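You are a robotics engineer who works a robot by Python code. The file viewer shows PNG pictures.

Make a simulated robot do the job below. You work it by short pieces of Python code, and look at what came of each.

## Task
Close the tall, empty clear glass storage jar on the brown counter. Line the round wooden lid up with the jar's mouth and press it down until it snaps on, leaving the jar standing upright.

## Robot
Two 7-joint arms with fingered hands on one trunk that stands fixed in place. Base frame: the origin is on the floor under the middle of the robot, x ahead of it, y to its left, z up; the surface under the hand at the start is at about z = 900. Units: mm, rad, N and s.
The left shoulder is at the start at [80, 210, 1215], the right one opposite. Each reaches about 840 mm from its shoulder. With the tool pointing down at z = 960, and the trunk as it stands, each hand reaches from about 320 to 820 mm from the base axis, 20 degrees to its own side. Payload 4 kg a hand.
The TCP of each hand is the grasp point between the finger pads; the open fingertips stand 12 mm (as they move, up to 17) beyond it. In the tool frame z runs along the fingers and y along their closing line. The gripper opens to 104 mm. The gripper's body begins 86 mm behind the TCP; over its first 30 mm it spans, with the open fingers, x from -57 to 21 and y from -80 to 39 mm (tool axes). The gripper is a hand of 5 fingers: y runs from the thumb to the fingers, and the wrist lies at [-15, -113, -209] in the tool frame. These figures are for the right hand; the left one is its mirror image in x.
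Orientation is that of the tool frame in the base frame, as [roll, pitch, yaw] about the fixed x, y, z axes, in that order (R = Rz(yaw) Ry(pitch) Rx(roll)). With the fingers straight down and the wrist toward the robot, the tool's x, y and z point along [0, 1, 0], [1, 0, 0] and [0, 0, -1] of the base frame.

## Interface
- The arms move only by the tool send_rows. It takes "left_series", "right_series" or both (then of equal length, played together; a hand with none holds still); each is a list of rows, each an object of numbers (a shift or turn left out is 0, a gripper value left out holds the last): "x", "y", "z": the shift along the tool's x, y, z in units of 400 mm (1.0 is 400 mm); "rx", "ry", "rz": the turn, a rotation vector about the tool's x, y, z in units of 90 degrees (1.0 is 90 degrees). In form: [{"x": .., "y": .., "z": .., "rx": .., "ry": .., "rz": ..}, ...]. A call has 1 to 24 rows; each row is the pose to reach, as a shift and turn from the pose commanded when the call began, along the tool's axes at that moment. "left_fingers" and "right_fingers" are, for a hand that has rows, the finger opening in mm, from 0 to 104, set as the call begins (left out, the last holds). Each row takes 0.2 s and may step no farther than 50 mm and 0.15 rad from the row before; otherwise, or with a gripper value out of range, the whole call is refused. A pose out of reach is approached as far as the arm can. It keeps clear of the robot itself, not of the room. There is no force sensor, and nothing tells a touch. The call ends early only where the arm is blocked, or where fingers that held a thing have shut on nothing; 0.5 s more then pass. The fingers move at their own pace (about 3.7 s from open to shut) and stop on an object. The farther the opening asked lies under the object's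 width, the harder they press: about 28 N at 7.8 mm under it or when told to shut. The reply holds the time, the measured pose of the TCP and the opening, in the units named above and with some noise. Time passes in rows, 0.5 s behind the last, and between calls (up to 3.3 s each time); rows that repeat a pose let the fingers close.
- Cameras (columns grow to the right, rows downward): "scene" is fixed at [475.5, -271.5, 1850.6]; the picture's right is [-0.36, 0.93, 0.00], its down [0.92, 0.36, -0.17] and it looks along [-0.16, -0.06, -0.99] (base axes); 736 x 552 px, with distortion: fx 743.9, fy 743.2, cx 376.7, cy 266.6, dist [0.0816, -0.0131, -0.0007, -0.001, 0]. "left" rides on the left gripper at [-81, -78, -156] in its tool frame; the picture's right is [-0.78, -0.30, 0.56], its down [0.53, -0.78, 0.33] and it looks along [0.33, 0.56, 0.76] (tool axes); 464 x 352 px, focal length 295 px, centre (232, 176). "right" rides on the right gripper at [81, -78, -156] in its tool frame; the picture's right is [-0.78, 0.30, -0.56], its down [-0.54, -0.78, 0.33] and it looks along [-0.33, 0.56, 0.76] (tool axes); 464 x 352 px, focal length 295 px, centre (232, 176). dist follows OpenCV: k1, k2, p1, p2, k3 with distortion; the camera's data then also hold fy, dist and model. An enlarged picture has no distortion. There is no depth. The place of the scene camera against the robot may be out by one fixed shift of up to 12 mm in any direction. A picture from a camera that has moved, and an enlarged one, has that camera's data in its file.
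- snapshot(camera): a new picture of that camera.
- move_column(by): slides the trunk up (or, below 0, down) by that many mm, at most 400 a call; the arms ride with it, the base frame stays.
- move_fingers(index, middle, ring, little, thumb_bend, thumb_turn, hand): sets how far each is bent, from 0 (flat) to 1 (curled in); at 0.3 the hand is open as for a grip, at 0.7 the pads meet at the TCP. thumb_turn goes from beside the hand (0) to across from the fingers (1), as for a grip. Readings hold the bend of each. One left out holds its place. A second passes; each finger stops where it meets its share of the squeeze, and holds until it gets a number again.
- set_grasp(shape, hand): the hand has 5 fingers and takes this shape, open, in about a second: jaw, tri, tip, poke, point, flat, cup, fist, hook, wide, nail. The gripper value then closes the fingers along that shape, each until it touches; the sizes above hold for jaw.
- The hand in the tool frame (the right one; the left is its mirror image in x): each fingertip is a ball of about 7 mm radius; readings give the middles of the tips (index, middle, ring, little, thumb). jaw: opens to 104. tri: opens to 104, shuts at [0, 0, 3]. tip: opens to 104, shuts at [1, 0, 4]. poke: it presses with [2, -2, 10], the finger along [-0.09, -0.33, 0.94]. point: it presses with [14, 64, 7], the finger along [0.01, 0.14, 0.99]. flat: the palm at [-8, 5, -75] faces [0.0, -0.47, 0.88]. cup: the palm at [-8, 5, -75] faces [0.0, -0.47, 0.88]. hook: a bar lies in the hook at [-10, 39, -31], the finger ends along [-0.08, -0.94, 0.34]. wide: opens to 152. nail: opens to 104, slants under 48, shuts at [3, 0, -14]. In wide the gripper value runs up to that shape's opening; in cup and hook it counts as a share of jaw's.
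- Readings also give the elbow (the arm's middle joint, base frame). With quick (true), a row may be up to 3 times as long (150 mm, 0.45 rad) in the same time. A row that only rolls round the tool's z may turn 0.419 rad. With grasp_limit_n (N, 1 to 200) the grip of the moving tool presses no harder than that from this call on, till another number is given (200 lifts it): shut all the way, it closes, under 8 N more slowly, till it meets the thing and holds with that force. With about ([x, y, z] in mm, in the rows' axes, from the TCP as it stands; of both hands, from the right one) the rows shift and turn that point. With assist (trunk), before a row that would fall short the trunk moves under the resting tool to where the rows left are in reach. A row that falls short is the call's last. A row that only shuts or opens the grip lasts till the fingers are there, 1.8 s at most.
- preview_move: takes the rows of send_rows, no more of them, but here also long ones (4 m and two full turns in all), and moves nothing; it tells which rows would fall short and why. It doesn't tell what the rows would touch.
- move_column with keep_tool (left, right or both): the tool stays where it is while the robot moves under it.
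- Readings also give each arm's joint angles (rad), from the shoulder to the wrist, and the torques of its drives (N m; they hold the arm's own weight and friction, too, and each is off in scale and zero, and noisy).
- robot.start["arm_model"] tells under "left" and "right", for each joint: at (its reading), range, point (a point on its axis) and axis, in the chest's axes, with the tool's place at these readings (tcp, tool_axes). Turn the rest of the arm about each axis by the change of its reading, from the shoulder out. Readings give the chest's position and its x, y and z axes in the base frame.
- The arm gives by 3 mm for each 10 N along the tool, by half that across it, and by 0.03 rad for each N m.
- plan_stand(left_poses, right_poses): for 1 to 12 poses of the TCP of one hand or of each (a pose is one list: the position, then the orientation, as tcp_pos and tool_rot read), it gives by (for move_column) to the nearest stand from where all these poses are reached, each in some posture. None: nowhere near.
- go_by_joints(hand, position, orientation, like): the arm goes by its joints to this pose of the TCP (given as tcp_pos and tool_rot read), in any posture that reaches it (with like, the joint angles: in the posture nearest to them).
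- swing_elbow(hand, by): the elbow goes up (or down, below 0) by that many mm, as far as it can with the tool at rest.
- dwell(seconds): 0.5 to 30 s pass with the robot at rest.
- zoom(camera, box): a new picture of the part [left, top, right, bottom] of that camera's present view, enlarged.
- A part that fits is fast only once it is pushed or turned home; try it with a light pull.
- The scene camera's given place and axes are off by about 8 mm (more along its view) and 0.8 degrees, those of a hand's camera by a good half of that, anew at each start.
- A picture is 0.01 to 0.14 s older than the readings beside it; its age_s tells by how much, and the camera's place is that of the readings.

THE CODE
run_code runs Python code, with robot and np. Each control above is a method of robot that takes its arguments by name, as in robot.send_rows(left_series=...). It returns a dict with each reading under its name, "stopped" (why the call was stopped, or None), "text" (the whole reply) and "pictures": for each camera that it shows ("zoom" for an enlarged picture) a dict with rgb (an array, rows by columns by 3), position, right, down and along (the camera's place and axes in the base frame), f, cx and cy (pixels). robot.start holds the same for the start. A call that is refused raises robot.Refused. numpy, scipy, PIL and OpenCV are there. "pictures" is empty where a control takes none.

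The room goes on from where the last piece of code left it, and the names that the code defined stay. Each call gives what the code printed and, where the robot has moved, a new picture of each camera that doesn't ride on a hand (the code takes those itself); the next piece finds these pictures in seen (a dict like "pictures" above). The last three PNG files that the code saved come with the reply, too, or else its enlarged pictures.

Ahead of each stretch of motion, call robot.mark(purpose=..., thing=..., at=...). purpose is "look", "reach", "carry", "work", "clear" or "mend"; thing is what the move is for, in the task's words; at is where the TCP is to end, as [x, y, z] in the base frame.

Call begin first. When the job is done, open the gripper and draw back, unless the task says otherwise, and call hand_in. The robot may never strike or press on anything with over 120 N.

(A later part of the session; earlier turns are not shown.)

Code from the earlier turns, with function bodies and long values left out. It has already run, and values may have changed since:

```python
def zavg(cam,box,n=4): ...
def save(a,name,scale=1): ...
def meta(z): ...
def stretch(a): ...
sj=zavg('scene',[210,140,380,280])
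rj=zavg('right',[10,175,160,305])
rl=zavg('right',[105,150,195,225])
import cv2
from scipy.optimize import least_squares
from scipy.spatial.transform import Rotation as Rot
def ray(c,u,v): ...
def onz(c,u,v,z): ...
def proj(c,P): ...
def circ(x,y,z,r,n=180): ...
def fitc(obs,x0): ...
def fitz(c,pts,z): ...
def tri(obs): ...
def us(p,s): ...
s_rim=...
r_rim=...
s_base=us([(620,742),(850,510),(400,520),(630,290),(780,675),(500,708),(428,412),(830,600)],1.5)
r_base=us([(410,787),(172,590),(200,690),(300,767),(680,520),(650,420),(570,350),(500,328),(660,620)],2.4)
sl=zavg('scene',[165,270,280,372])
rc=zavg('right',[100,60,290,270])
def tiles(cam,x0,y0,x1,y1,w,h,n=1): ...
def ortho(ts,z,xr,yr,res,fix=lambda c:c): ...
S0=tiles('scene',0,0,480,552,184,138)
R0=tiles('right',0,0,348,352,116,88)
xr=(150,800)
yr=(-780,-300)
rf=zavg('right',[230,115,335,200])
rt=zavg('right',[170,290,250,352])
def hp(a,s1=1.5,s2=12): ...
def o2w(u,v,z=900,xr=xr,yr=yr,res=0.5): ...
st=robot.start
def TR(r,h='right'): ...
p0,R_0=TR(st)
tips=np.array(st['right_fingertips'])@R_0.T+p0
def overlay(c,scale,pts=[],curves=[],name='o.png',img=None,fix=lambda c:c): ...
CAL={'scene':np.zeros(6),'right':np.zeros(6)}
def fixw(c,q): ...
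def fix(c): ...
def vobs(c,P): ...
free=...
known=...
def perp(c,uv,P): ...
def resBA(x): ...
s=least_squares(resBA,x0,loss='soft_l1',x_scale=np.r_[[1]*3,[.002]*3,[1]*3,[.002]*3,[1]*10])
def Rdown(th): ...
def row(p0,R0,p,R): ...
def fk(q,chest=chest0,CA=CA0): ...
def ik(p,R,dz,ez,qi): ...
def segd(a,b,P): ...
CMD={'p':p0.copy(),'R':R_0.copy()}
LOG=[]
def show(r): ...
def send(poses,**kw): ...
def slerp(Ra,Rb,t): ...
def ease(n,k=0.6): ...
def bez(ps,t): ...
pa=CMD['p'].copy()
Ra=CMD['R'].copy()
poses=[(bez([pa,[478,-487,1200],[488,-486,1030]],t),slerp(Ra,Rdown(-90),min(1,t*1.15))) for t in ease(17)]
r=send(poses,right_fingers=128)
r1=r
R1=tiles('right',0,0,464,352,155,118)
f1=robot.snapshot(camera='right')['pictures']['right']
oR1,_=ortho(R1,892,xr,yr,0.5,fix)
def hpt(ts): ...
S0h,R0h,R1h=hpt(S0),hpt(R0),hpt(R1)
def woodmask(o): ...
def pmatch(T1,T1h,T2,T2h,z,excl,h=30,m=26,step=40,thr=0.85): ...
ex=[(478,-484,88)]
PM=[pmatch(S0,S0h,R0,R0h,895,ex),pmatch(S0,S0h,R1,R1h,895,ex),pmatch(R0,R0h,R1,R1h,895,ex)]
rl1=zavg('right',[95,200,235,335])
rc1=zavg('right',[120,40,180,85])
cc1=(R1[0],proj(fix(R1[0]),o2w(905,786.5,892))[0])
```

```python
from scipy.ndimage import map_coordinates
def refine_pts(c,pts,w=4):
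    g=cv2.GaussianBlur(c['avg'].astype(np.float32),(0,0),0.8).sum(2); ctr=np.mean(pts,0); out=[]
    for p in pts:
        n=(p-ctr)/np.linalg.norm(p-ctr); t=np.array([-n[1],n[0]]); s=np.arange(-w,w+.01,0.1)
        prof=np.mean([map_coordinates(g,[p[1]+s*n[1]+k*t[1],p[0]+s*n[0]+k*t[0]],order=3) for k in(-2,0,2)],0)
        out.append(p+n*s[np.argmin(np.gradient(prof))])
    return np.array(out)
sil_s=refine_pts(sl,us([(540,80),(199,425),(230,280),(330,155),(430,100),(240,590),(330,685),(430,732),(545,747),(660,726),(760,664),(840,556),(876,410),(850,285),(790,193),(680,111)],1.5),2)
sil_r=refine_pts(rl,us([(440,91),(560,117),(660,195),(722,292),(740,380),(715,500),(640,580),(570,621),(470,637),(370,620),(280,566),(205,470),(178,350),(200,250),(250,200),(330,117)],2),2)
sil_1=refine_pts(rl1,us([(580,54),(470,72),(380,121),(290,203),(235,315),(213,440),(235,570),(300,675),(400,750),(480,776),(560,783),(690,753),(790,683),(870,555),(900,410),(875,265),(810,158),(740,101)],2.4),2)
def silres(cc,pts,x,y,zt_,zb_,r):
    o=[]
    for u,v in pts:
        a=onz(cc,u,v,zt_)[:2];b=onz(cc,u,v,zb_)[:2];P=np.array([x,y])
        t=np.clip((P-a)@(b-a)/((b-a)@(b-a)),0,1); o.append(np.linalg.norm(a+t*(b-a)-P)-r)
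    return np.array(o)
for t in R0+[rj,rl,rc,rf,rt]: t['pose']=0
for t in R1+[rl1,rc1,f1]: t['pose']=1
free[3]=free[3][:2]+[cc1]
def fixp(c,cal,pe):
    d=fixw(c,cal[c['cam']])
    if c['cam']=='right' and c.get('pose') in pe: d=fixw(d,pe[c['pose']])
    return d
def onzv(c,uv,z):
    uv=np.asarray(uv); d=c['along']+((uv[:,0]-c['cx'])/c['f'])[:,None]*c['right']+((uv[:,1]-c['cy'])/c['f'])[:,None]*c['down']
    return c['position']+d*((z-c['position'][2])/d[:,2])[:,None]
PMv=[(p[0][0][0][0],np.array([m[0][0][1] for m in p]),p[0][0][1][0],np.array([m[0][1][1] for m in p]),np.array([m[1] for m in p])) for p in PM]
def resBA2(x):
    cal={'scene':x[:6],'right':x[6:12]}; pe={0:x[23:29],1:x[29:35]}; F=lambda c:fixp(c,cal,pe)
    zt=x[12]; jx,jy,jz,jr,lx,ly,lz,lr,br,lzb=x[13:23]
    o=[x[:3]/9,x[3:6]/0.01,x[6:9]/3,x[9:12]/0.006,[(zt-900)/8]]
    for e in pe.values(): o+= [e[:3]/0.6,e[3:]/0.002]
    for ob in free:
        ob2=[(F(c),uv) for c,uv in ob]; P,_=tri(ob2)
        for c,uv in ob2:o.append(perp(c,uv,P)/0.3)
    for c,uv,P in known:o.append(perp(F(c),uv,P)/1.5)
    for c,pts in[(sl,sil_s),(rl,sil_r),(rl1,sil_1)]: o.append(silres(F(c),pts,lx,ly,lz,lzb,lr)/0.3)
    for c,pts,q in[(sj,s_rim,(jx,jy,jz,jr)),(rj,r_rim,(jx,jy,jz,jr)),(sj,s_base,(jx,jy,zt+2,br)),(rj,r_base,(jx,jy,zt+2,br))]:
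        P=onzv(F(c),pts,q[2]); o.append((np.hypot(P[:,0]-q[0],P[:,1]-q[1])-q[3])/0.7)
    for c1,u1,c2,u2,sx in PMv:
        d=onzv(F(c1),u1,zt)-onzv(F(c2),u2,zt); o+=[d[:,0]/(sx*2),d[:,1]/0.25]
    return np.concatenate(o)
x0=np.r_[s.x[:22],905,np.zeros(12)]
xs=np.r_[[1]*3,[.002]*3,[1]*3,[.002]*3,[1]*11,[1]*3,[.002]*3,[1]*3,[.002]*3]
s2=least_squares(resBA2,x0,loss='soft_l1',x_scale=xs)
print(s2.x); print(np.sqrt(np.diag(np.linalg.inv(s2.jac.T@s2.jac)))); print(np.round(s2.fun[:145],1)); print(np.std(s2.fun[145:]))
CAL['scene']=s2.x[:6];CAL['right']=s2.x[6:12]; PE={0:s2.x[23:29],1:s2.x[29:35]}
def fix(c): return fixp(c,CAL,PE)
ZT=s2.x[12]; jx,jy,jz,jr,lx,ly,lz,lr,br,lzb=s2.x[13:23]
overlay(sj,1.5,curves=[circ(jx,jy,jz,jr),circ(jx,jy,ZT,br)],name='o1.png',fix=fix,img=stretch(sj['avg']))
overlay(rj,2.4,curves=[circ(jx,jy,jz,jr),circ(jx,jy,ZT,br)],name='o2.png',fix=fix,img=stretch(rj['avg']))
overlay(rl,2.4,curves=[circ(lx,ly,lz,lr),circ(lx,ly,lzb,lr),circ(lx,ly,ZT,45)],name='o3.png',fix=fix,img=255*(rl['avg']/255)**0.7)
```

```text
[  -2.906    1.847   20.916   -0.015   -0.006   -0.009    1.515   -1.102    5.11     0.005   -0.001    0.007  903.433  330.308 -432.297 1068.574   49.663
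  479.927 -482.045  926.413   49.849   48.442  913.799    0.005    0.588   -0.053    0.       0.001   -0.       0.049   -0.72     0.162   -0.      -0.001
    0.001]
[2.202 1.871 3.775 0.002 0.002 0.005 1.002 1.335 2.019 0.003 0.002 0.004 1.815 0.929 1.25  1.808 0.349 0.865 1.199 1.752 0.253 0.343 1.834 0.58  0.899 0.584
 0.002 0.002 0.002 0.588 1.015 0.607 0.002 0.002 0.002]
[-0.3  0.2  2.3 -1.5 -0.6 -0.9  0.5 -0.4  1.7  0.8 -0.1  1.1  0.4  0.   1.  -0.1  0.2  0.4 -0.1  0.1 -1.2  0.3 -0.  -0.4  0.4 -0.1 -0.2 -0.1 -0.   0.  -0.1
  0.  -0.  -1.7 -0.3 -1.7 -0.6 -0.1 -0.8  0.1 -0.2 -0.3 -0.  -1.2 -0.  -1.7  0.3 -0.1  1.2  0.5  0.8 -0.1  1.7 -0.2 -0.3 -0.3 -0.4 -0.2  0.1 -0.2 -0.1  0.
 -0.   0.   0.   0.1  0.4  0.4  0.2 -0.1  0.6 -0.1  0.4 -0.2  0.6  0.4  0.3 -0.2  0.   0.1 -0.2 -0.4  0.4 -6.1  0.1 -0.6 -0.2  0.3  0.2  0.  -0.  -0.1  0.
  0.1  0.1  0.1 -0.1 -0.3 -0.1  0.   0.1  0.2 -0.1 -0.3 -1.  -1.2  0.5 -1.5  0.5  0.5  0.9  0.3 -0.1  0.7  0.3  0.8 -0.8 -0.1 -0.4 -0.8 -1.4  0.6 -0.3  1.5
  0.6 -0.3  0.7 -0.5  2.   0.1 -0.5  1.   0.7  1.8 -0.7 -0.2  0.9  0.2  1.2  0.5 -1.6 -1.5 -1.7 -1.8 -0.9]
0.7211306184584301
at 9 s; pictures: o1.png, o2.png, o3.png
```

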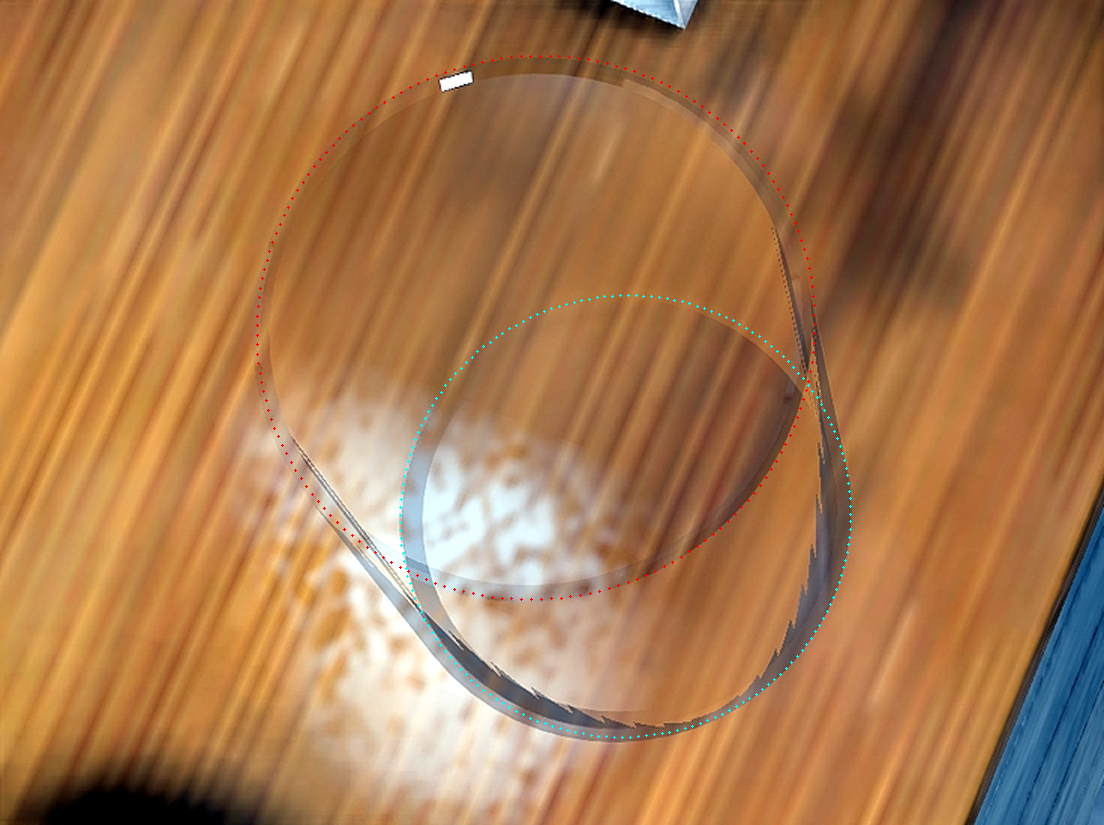

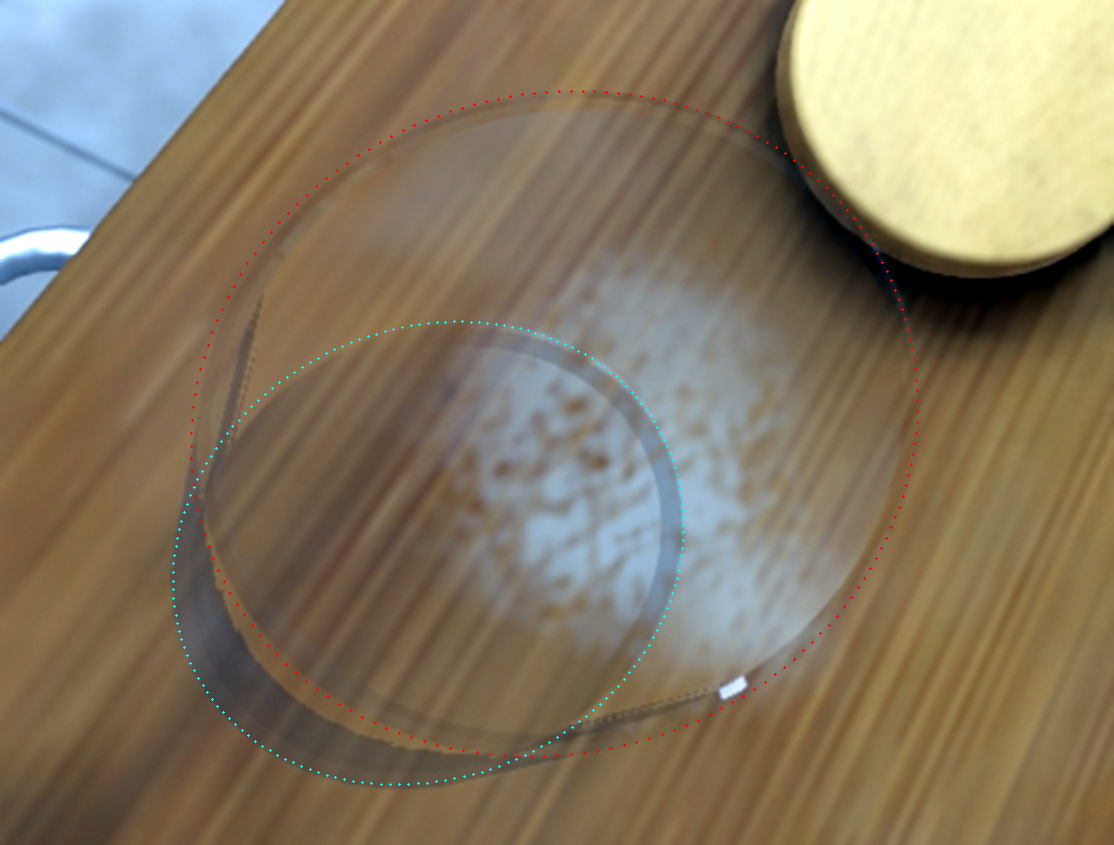

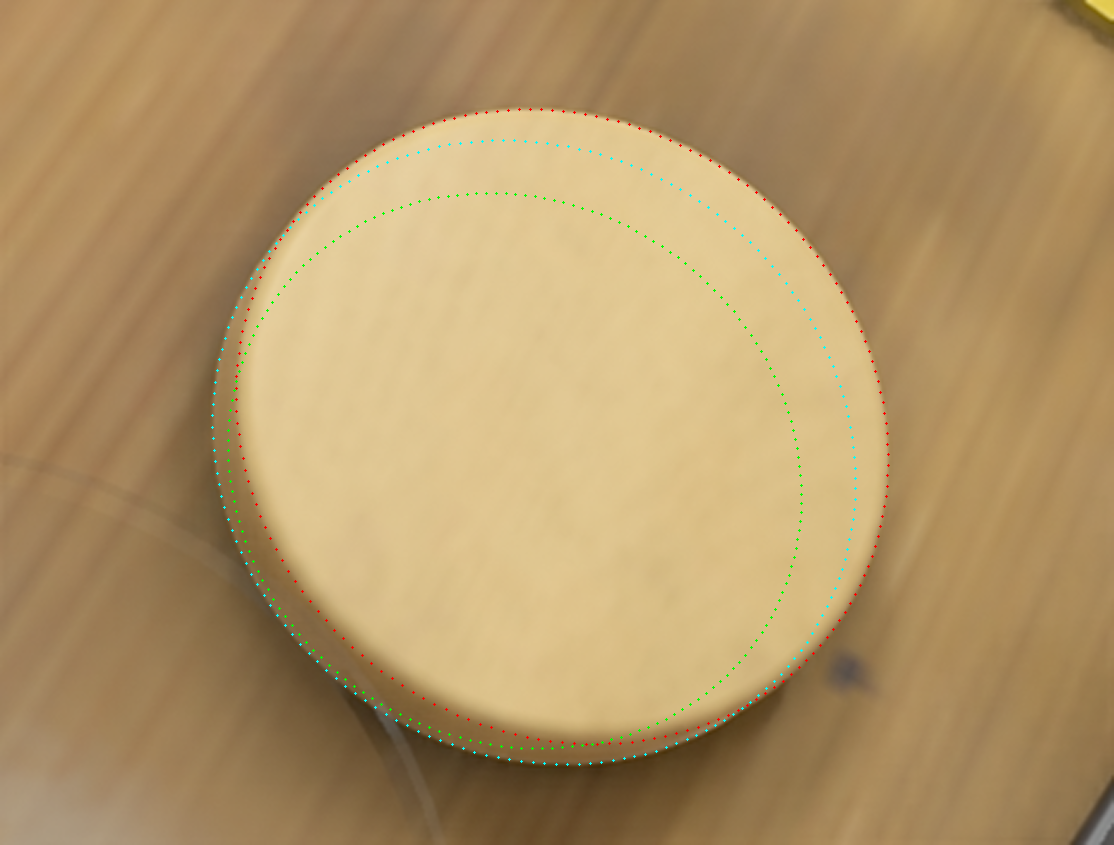

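```python
q1=np.array(r1['right_joint angles']); rimC=circ(jx,jy,jz,50,72)
for th in(-90,-95):
  for ez in(1150,1160,1175,1200,1230):
    q,e,(P,R,pts,_)=ik(np.array([484,-482,921.]),Rdown(th),180,ez,q1)
    print(th,'err',round(e,1),'elb',pts[3].round(),'fore',round(segd(pts[3],pts[5],rimC)),'hand',round(segd(pts[5],P+R@[-15,-10,-75],rimC)),q.round(2))
for ob in free[:2]:
    P,_=tri([(fix(c),uv) for c,uv in ob]); print('pin in tool',R_0.T@(P-p0))
sa=zavg('scene',[100,0,500,400],1); sa['cam']='scene'
P,R,pts,axs=fk(q1,np.array(r1['chest position']),np.array(r1['chest axes']).T)
overlay(sa,1.5,pts=[(pts[3],40),(pts[5],40),((pts[3]+pts[5])/2,40),(pts[6],40)],curves=[np.linspace(pts[3],pts[5],50),np.linspace(pts[5]-60*axs[5],pts[5]+60*axs[5],13),rimC],name='o1.png',fix=fix)
overlay(rf,2.4,[(t,7) for t in tips],name='o2.png',fix=fix); overlay(rt,2,[(t,7) for t in tips],name='o3.png',fix=fix)
```

```text
-90 err 0.0 elb [ 169. -360. 1150.] fore 72 hand 89 [ 0.94  0.65 -1.05  1.07 -0.09 -1.43  1.59]
-90 err 0.0 elb [ 170. -374. 1160.] fore 75 hand 89 [ 0.98  0.7  -1.17  1.07 -0.01 -1.44  1.65]
-90 err 0.0 elb [ 173. -393. 1175.] fore 79 hand 89 [ 1.01  0.76 -1.32  1.07  0.1  -1.43  1.72]
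-90 err 0.0 elb [ 180. -415. 1200.] fore 85 hand 89 [ 1.03  0.87 -1.51  1.07  0.26 -1.42  1.82]
-90 err 0.0 elb [ 193. -434. 1230.] fore 93 hand 89 [ 1.03  0.98 -1.7   1.07  0.43 -1.38  1.93]
-95 err 0.0 elb [ 179. -353. 1150.] fore 74 hand 95 [ 0.87  0.65 -0.98  1.02 -0.12 -1.48  1.65]
-95 err 0.0 elb [ 180. -369. 1160.] fore 76 hand 95 [ 0.92  0.7  -1.11  1.02 -0.02 -1.48  1.7 ]
-95 err 0.0 elb [ 182. -387. 1175.] fore 81 hand 95 [ 0.96  0.77 -1.27  1.02  0.1  -1.48  1.78]
-95 err 0.0 elb [ 190. -411. 1200.] fore 88 hand 95 [ 0.99  0.87 -1.47  1.02  0.27 -1.46  1.88]
-95 err 0.0 elb [ 202. -429. 1230.] fore 96 hand 95 [ 0.99  0.98 -1.67  1.02  0.46 -1.42  1.99]
pin in tool [ 18.767  42.892 -39.104]
pin in tool [ 16.669  51.595 -15.421]
at 9 s; pictures: o1.png, o2.png, o3.png
```

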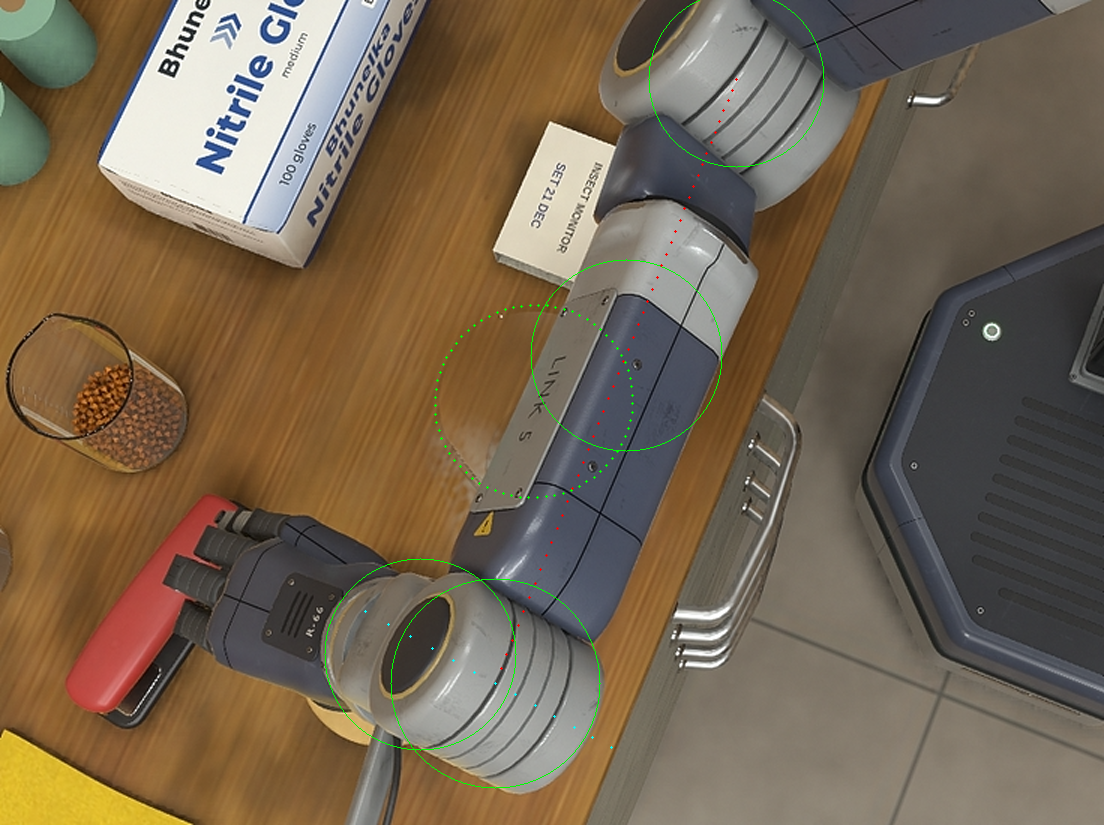

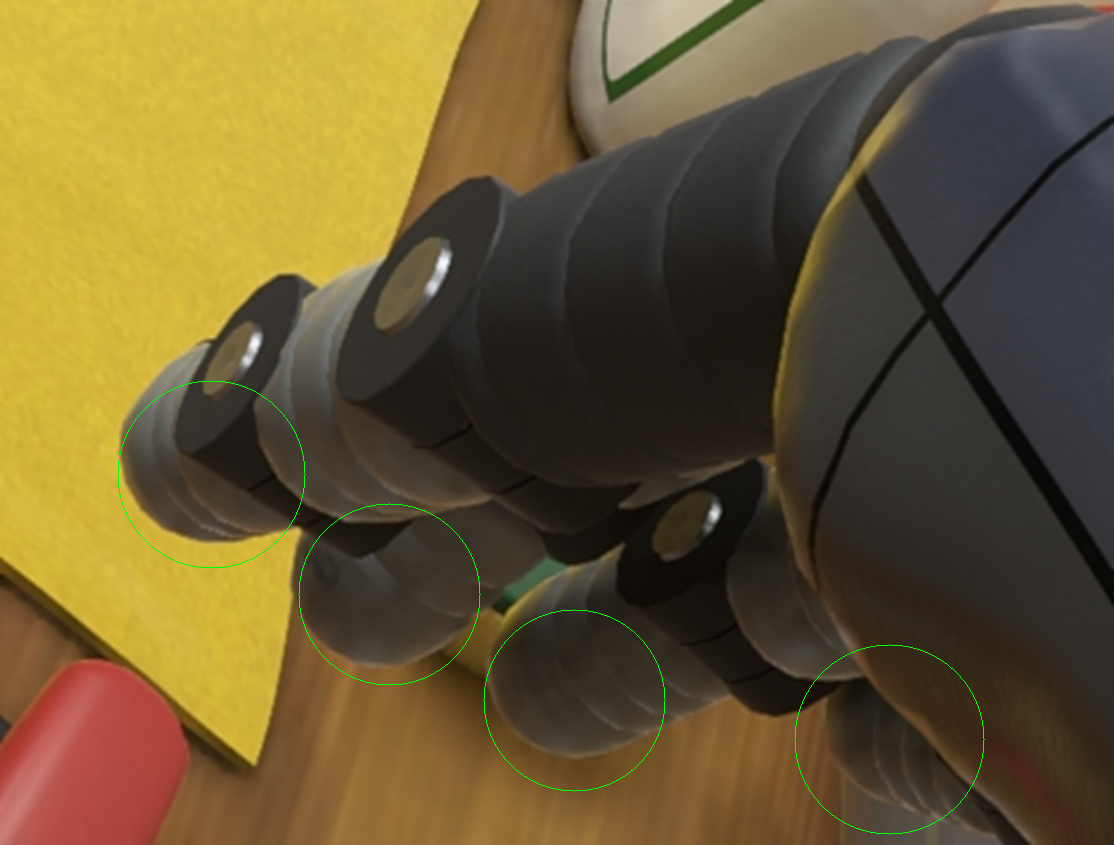

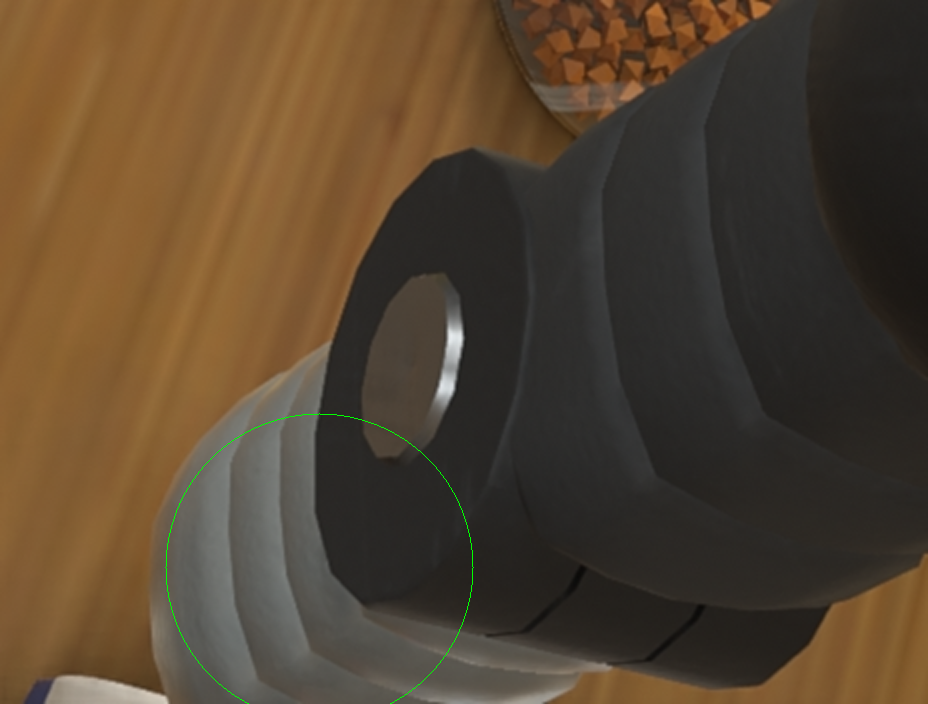

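```python
robot.mark(purpose='reach',thing='round wooden lid',at=[484,-482,921])
pa=CMD['p'].copy();Ra=CMD['R'].copy()
Rg=Rot.from_rotvec([0.002,-0.003,0]).as_matrix()@Rdown(-90)
pg=np.array([484,-483.2,920.7])
r2=send([(bez([pa,[pg[0],pg[1],985],pg],t),slerp(Ra,Rg,t)) for t in ease(8,0.8)])
def full(cam,pose=None):
    f=dict(robot.snapshot(camera=cam)['pictures'][cam]); f['avg']=f['rgb'].astype(float); f['cam']=cam; f['pose']=pose; return f
def Z(cam,box,n=2,pose=None):
    z=zavg(cam,box,n); z['cam']=cam; z['pose']=pose; return z
f2=Z('right',[80,90,420,352],2,2)
p,R=TR(r2); tp=np.array(r2['right_fingertips'])@R.T+p
overlay(f2,2.4,pts=[(t,7) for t in tp],curves=[circ(lx,ly,lz,lr),circ(lx,ly,lzb,lr)],name='f2.png',fix=fix)
```

```text
t 10.8 stop None tcp [ 484.3 -483.4  921.5] rot [3.137, -0.005, 0.005] w 128.3 elbow [163.9, -356.8, 1148.3] chest [3.6, -1.0, 1395.2]
 q [0.96, 0.639, -1.072, 1.1, -0.101, -1.442, 1.597] tau [0.39, 8.7, 2.35, 3.92, -1.06, 0.1, 0.03]
 bend [0.24, 0.23, 0.22, 0.14, 0.0, 1.0] tips [[6.0, 69.3, -4.6], [-10.9, 71.6, -3.4], [-29.2, 72.0, -7.2], [-43.7, 68.4, -27.3], [-0.2, -72.6, -4.2]]
 cmd [ 484.  -483.2  920.7] err [ 0.3 -0.2  0.8] [-0.007 -0.002  0.005]
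at 11 s; pictures: scene, f2.png
```

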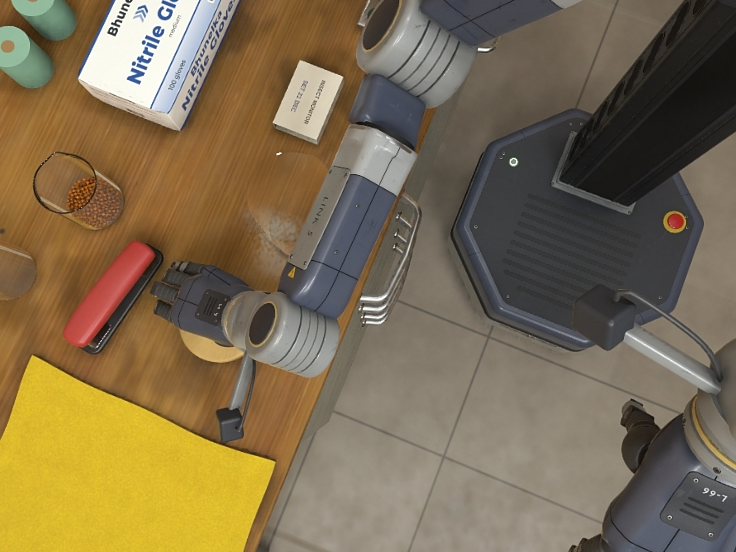

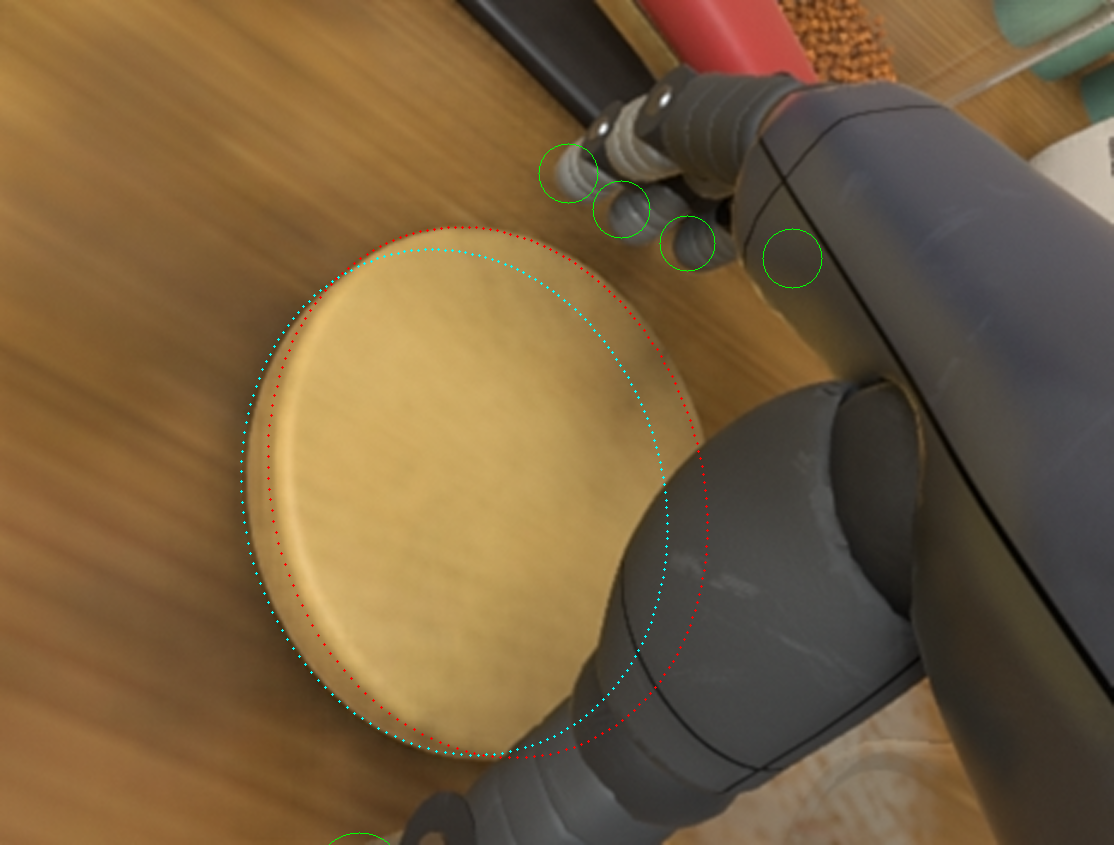

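```python
for r_,c in((st,rf),(r1,rl1),(r2,f2)):
    p,R=TR(r_); print(R.T@(c['position']-p),R.T@c['along'],R.T@c['right'])
R2=tiles('right',0,0,464,352,155,118)
for t in R2:t['pose']=2
rl2=Z('right',[125,150,365,332],3,2)
robot.mark(purpose='reach',thing='round wooden lid',at=[484,-482,920])
pg2=CMD['p']+[0,1.0,-1.0]
r3=send([(pg2,CMD['R'])]*7,right_fingers=85,grasp_limit_n=20)
f3=Z('right',[80,90,420,352],2,3); rl3=Z('right',[125,150,365,332],3,3)
p,R=TR(r3); tp=np.array(r3['right_fingertips'])@R.T+p
overlay(f3,2.4,pts=[(t,7) for t in tp],curves=[circ(lx,ly,lz,lr),circ(lx,ly,lzb,lr)],name='f3.png',fix=fix)
print(r3['text'])
```

```text
[  84.255  -77.312 -153.841] [-0.336  0.556  0.76 ] [-0.774  0.297 -0.559]
[  80.659  -79.466 -155.551] [-0.334  0.556  0.761] [-0.777  0.295 -0.556]
[  80.49   -80.383 -156.77 ] [-0.335  0.555  0.761] [-0.776  0.296 -0.557]
t 12.3 stop None tcp [ 484.  -483.4  921.4] rot [3.138, -0.008, 0.004] w 94.3 elbow [162.8, -359.8, 1146.6] chest [3.4, -1.1, 1395.2]
 q [0.96, 0.637, -1.07, 1.101, -0.103, -1.442, 1.597] tau [0.07, 7.92, 1.67, 3.43, -0.73, 0.02, -0.02]
 bend [0.33, 0.34, 0.37, 0.37, 0.34, 0.98] tips [[6.5, 55.1, 4.3], [-11.2, 54.1, 4.0], [-27.2, 50.7, -0.5], [-43.2, 50.9, -15.9], [0.2, -54.1, 3.6]]
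 cmd [ 484.  -482.2  919.7] err [ 0.  -1.2  1.7] [-0.006 -0.005  0.004]
time_s: 12.3
left_tcp_pos: [486.0, -92.1, 1255.0]
left_tool_rot: [-3.138, -0.004, 1.571]
left_grip_width: 103.8
left_shape: jaw
left_bend: [0.3, 0.3, 0.3, 0.3, 0.3, 0.97]
left_fingertips: [[-5.7, 57.5, 2.7], [11.0, 58.9, 3.8], [26.8, 59.6, 0.0], [42.8, 57.8, -19.0], [0.7, -58.8, 1.9]]
left_joint angles: [-0.084, 1.468, -1.197, 1.496, 0.757, -1.838, 1.318]
left_joint torques: [-0.39, 15.38, 7.19, 1.02, -0.52, -0.06, 0.16]
left_elbow: [377.6, 205.6, 1358.0]
right_tcp_pos: [484.0, -483.4, 921.4]
right_tool_rot: [3.138, -0.008, 0.004]
right_grip_width: 94.3
right_shape: wide
right_bend: [0.33, 0.34, 0.37, 0.37, 0.34, 0.98]
right_fingertips: [[6.5, 55.1, 4.3], [-11.2, 54.1, 4.0], [-27.2, 50.7, -0.5], [-43.2, 50.9, -15.9], [0.2, -54.1, 3.6]]
right_joint angles: [0.96, 0.637, -1.07, 1.101, -0.103, -1.442, 1.597]
right_joint torques: [0.07, 7.92, 1.67, 3.43, -0.73, 0.02, -0.02]
right_elbow: [162.8, -359.8, 1146.6]
right joints allow a turn about the tool's z of: [1.047, -2.793]
trunk travel left (down, up): [-770.0, 70.0]
chest position: [3.4, -1.1, 1395.2]
chest axes: [[1.0, 0.0, -0.0026], [0.0, 1.0, 0.0014], [0.0026, -0.0014, 1.0]]
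at 12 s; pictures: scene, f3.png
```

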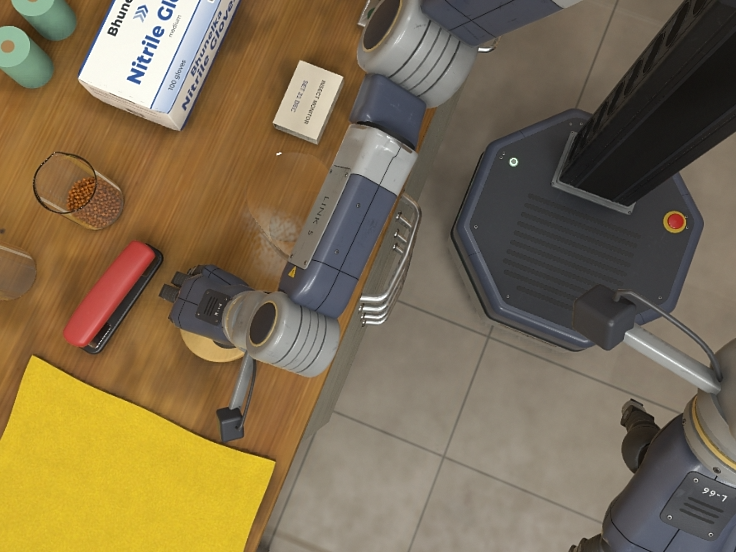

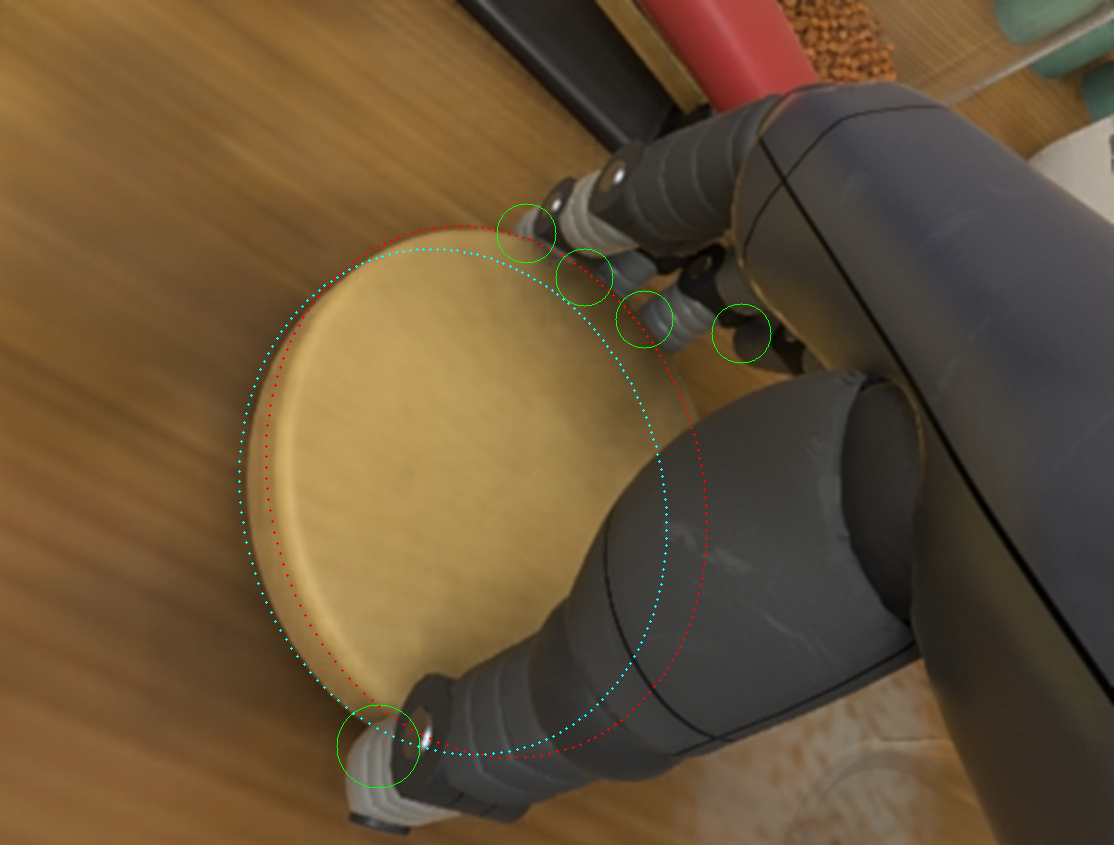

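```python
robot.mark(purpose='carry',thing='round wooden lid',at=[331,-433,1100])
pa=CMD['p'].copy()
r4=send([(pa+[0,0,d],CMD['R']) for d in(4,13,27,45)])
rl4=Z('right',[125,150,365,332],3,4)
save(np.concatenate([rl3['avg'],rl4['avg']],1),'cmp.png',1.5)
pa=CMD['p'].copy();Ra=CMD['R'].copy()
TH=-25
ph=np.array([331,-433,1102.])
def sm(t): t=np.clip(t,0,1); return 0.5*t+0.5*(3*t*t-2*t**3)
poses=[(bez([pa,[pa[0],pa[1],1130],[470,-478,1150],[345,-437,1140],ph],t),slerp(Ra,Rdown(TH),sm((t-0.1)/0.85))) for t in ease(18,0.6)]
for p,R in poses: print(p.round(),round(np.hypot(p[0]-jx,p[1]-jy)-100),round(np.degrees(np.arctan2(R[1,1],R[0,1]))))
print(robot.preview_move(right_series=[row(pa,Ra,p,R) for p,R in poses+[(ph-[0,0,45],Rdown(TH))]])['text'])
```

```text
t 13.5 stop None tcp [ 484.5 -478.9  966.1] rot [3.138, -0.005, 0.006] w 94.0 elbow [163.7, -370.4, 1153.9] chest [3.7, -2.3, 1393.7]
 q [0.99, 0.674, -1.07, 1.229, -0.072, -1.567, 1.546] tau [0.15, 9.73, 2.71, 3.47, -1.03, 0.14, -0.06]
 bend [0.33, 0.34, 0.37, 0.37, 0.34, 0.98] tips [[6.5, 55.1, 4.3], [-12.8, 54.6, 4.3], [-28.1, 50.3, -0.1], [-43.2, 50.9, -15.9], [0.2, -54.1, 3.6]]
 cmd [ 484.  -482.2  964.7] err [0.5 3.3 1.4] [-0.006 -0.002  0.006]
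[ 484. -482.  982.] 62 -90
[ 484. -482. 1004.] 61 -90
[ 482. -482. 1028.] 60 -90
[ 480. -481. 1052.] 58 -87
[ 476. -480. 1074.] 53 -83
[ 470. -478. 1093.] 47 -79
[ 461. -475. 1109.] 37 -73
[ 449. -471. 1120.] 25 -67
[ 434. -466. 1128.] 10 -60
[ 418. -461. 1132.] -8 -53
[ 401. -455. 1133.] -26 -46
[ 384. -450. 1131.] -44 -40
[ 368. -445. 1127.] -60 -35
[ 355. -440. 1122.] -74 -31
[ 344. -437. 1117.] -85 -28
[ 337. -435. 1111.] -93 -26
[ 333. -434. 1106.] -97 -25
[ 331. -433. 1102.] -99 -25
every row is in reach
right fingertips at the last pose, as now bent (base frame): [[383.0, -449.0, 1054.0], [374.0, -465.0, 1054.0], [364.0, -478.0, 1058.0], [358.0, -492.0, 1074.0], [281.0, -408.0, 1055.0]]
at 14 s; pictures: scene, cmp.png
```

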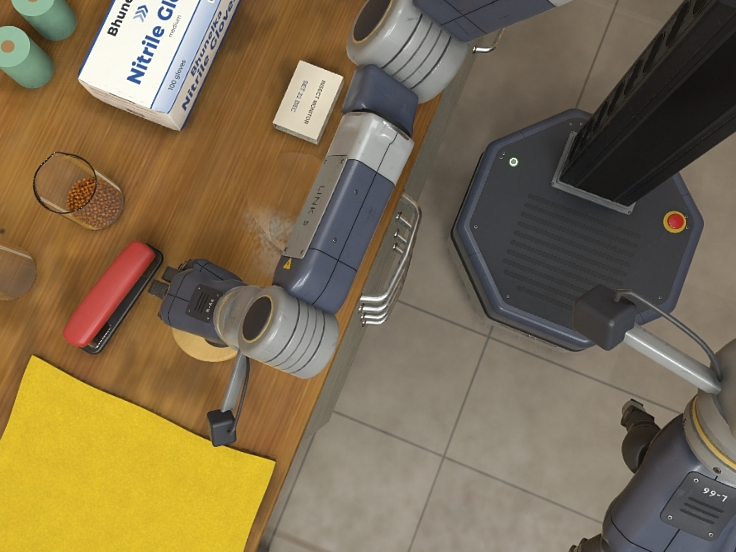

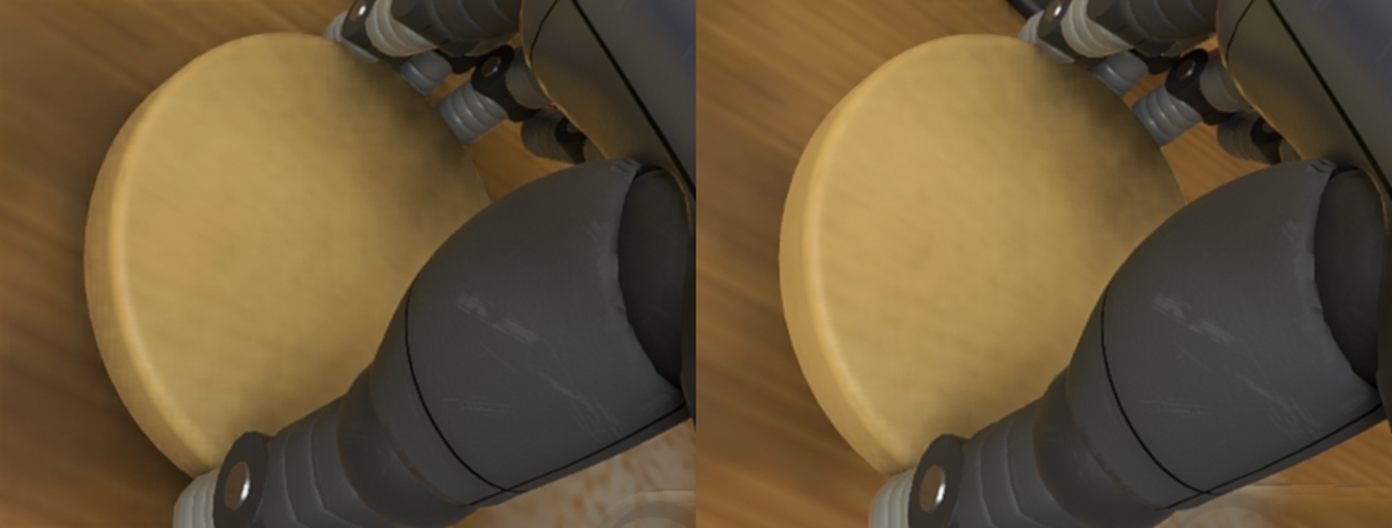

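```python
r5=send(poses)
rl5=Z('right',[125,150,365,332],3,5)
f5=Z('right',[30,125,330,352],5,5); s5=Z('scene',[210,130,380,280],4)
def campose(c):
    d=fix(c); return d['position'],np.stack([d['right'],d['down'],d['along']],1)
pc3,Rc3=campose(rl3)
lid_c=Rc3.T@(np.array([lx,ly,lz])-pc3); n_c=Rc3.T@np.array([0,0,1.])
pc5,Rc5=campose(rl5); L5=Rc5@lid_c+pc5; print('lid top',L5,'normal',Rc5@n_c,'jar',jx,jy,jz)
p,R=TR(r5); print('cam in tool',R.T@(rl5['position']-p))
cv=[circ(jx,jy,jz,jr,90),circ(jx,jy,ZT,br,90),circ(*L5,lr,90)]
overlay(f5,2.4,curves=cv,name='o1.png',fix=fix,img=stretch(f5['avg']))
overlay(s5,1.5,curves=cv,name='o2.png',fix=fix,img=stretch(s5['avg']))
```

```text
t 17.4 stop None tcp [ 330.  -430.7 1103.5] rot [3.138, 0.0, 1.133] w 94.7 elbow [41.0, -272.9, 1103.3] chest [2.5, -0.9, 1394.8]
 q [1.866, 0.267, -1.035, 2.171, 0.431, -1.646, -0.157] tau [-0.04, 3.6, 1.21, 3.56, 0.09, 0.73, -0.08]
 bend [0.34, 0.34, 0.38, 0.37, 0.33, 0.98] tips [[5.4, 53.6, 4.0], [-10.9, 53.3, 4.3], [-27.0, 50.1, 0.2], [-43.2, 50.9, -15.9], [0.0, -55.3, 2.8]]
 cmd [ 331. -433. 1102.] err [-1.   2.3  1.5] [-0.002 -0.003 -0.001]
lid top [ 332.235 -432.84  1107.13 ] normal [0.002 0.004 1.   ] jar 330.30794448495527 -432.2974653041302 1068.5739707845041
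cam in tool [  82.959  -76.256 -155.575]
at 17 s; pictures: scene, o1.png, o2.png
```

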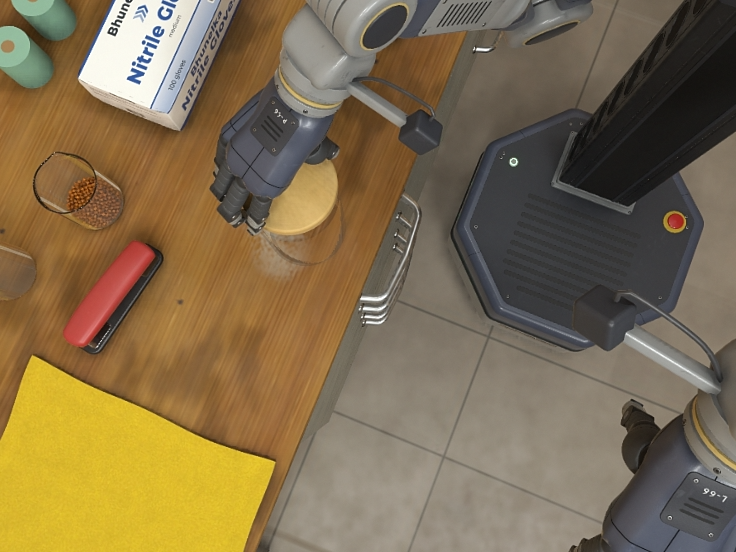

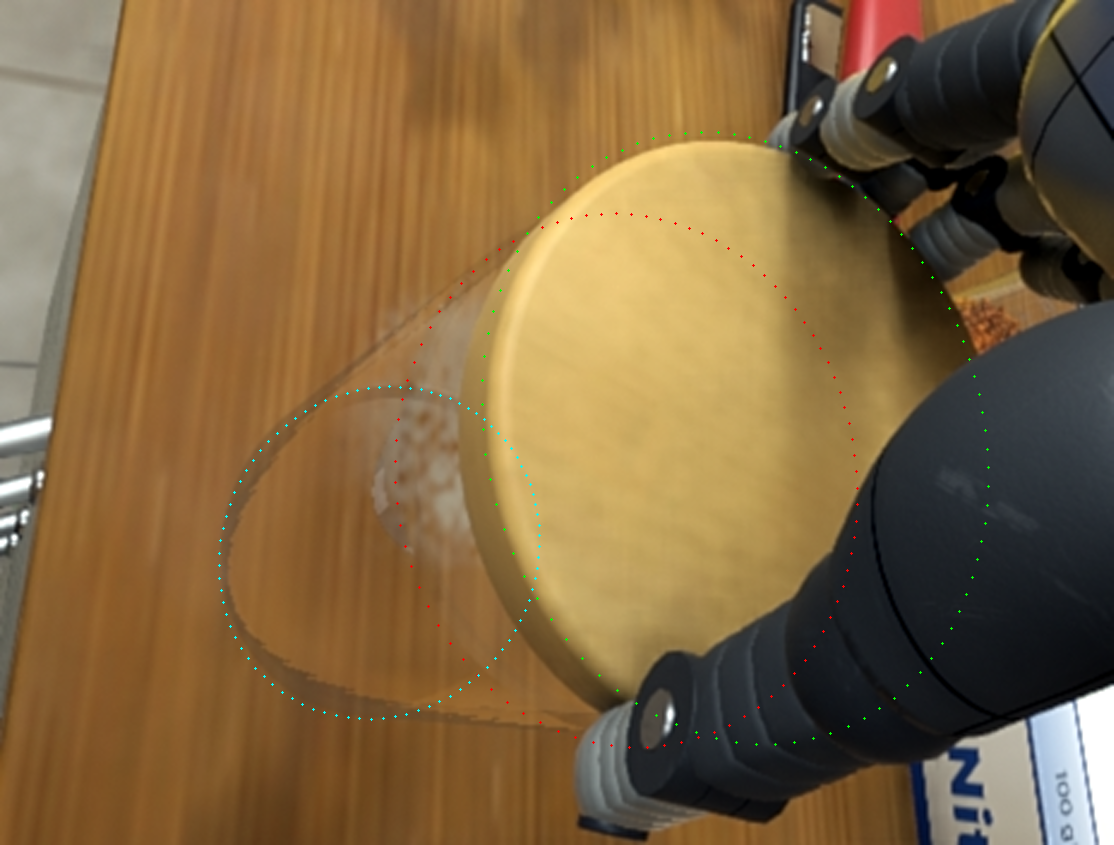

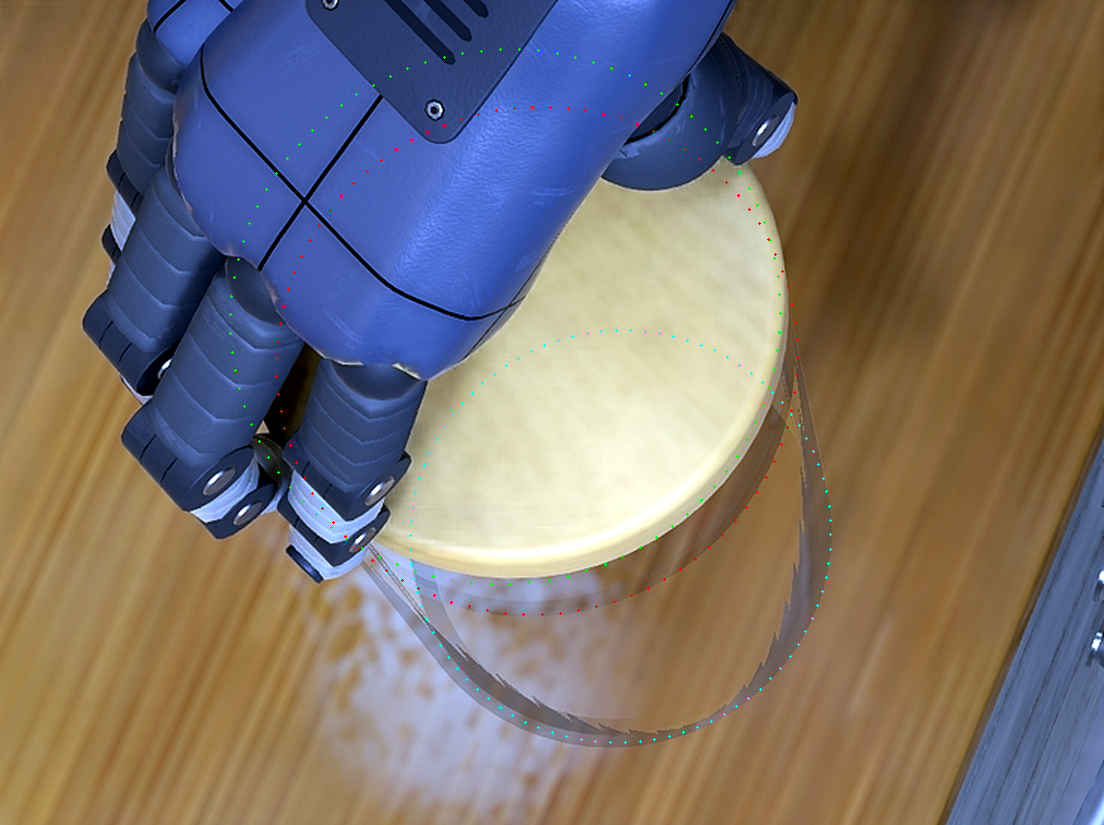

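```python
g5=Z('right',[70,160,250,335],8,5)
s5b=Z('scene',[250,150,355,270],6)
def lc(a,s=25,g=3.0):
    b=cv2.GaussianBlur(a.astype(np.float32),(0,0),s); return 128+g*(a-b)
save(lc(g5['avg'],12,5),'g5.png',2.6); save(s5b['avg'],'s5b.png',1.6); save(rl5['avg'],'rl5.png',2.4)
R5=tiles('right',0,0,464,352,155,118)
for t in R5:t['pose']=5
```

```text
at 17 s; pictures: g5.png, s5b.png, rl5.png
```

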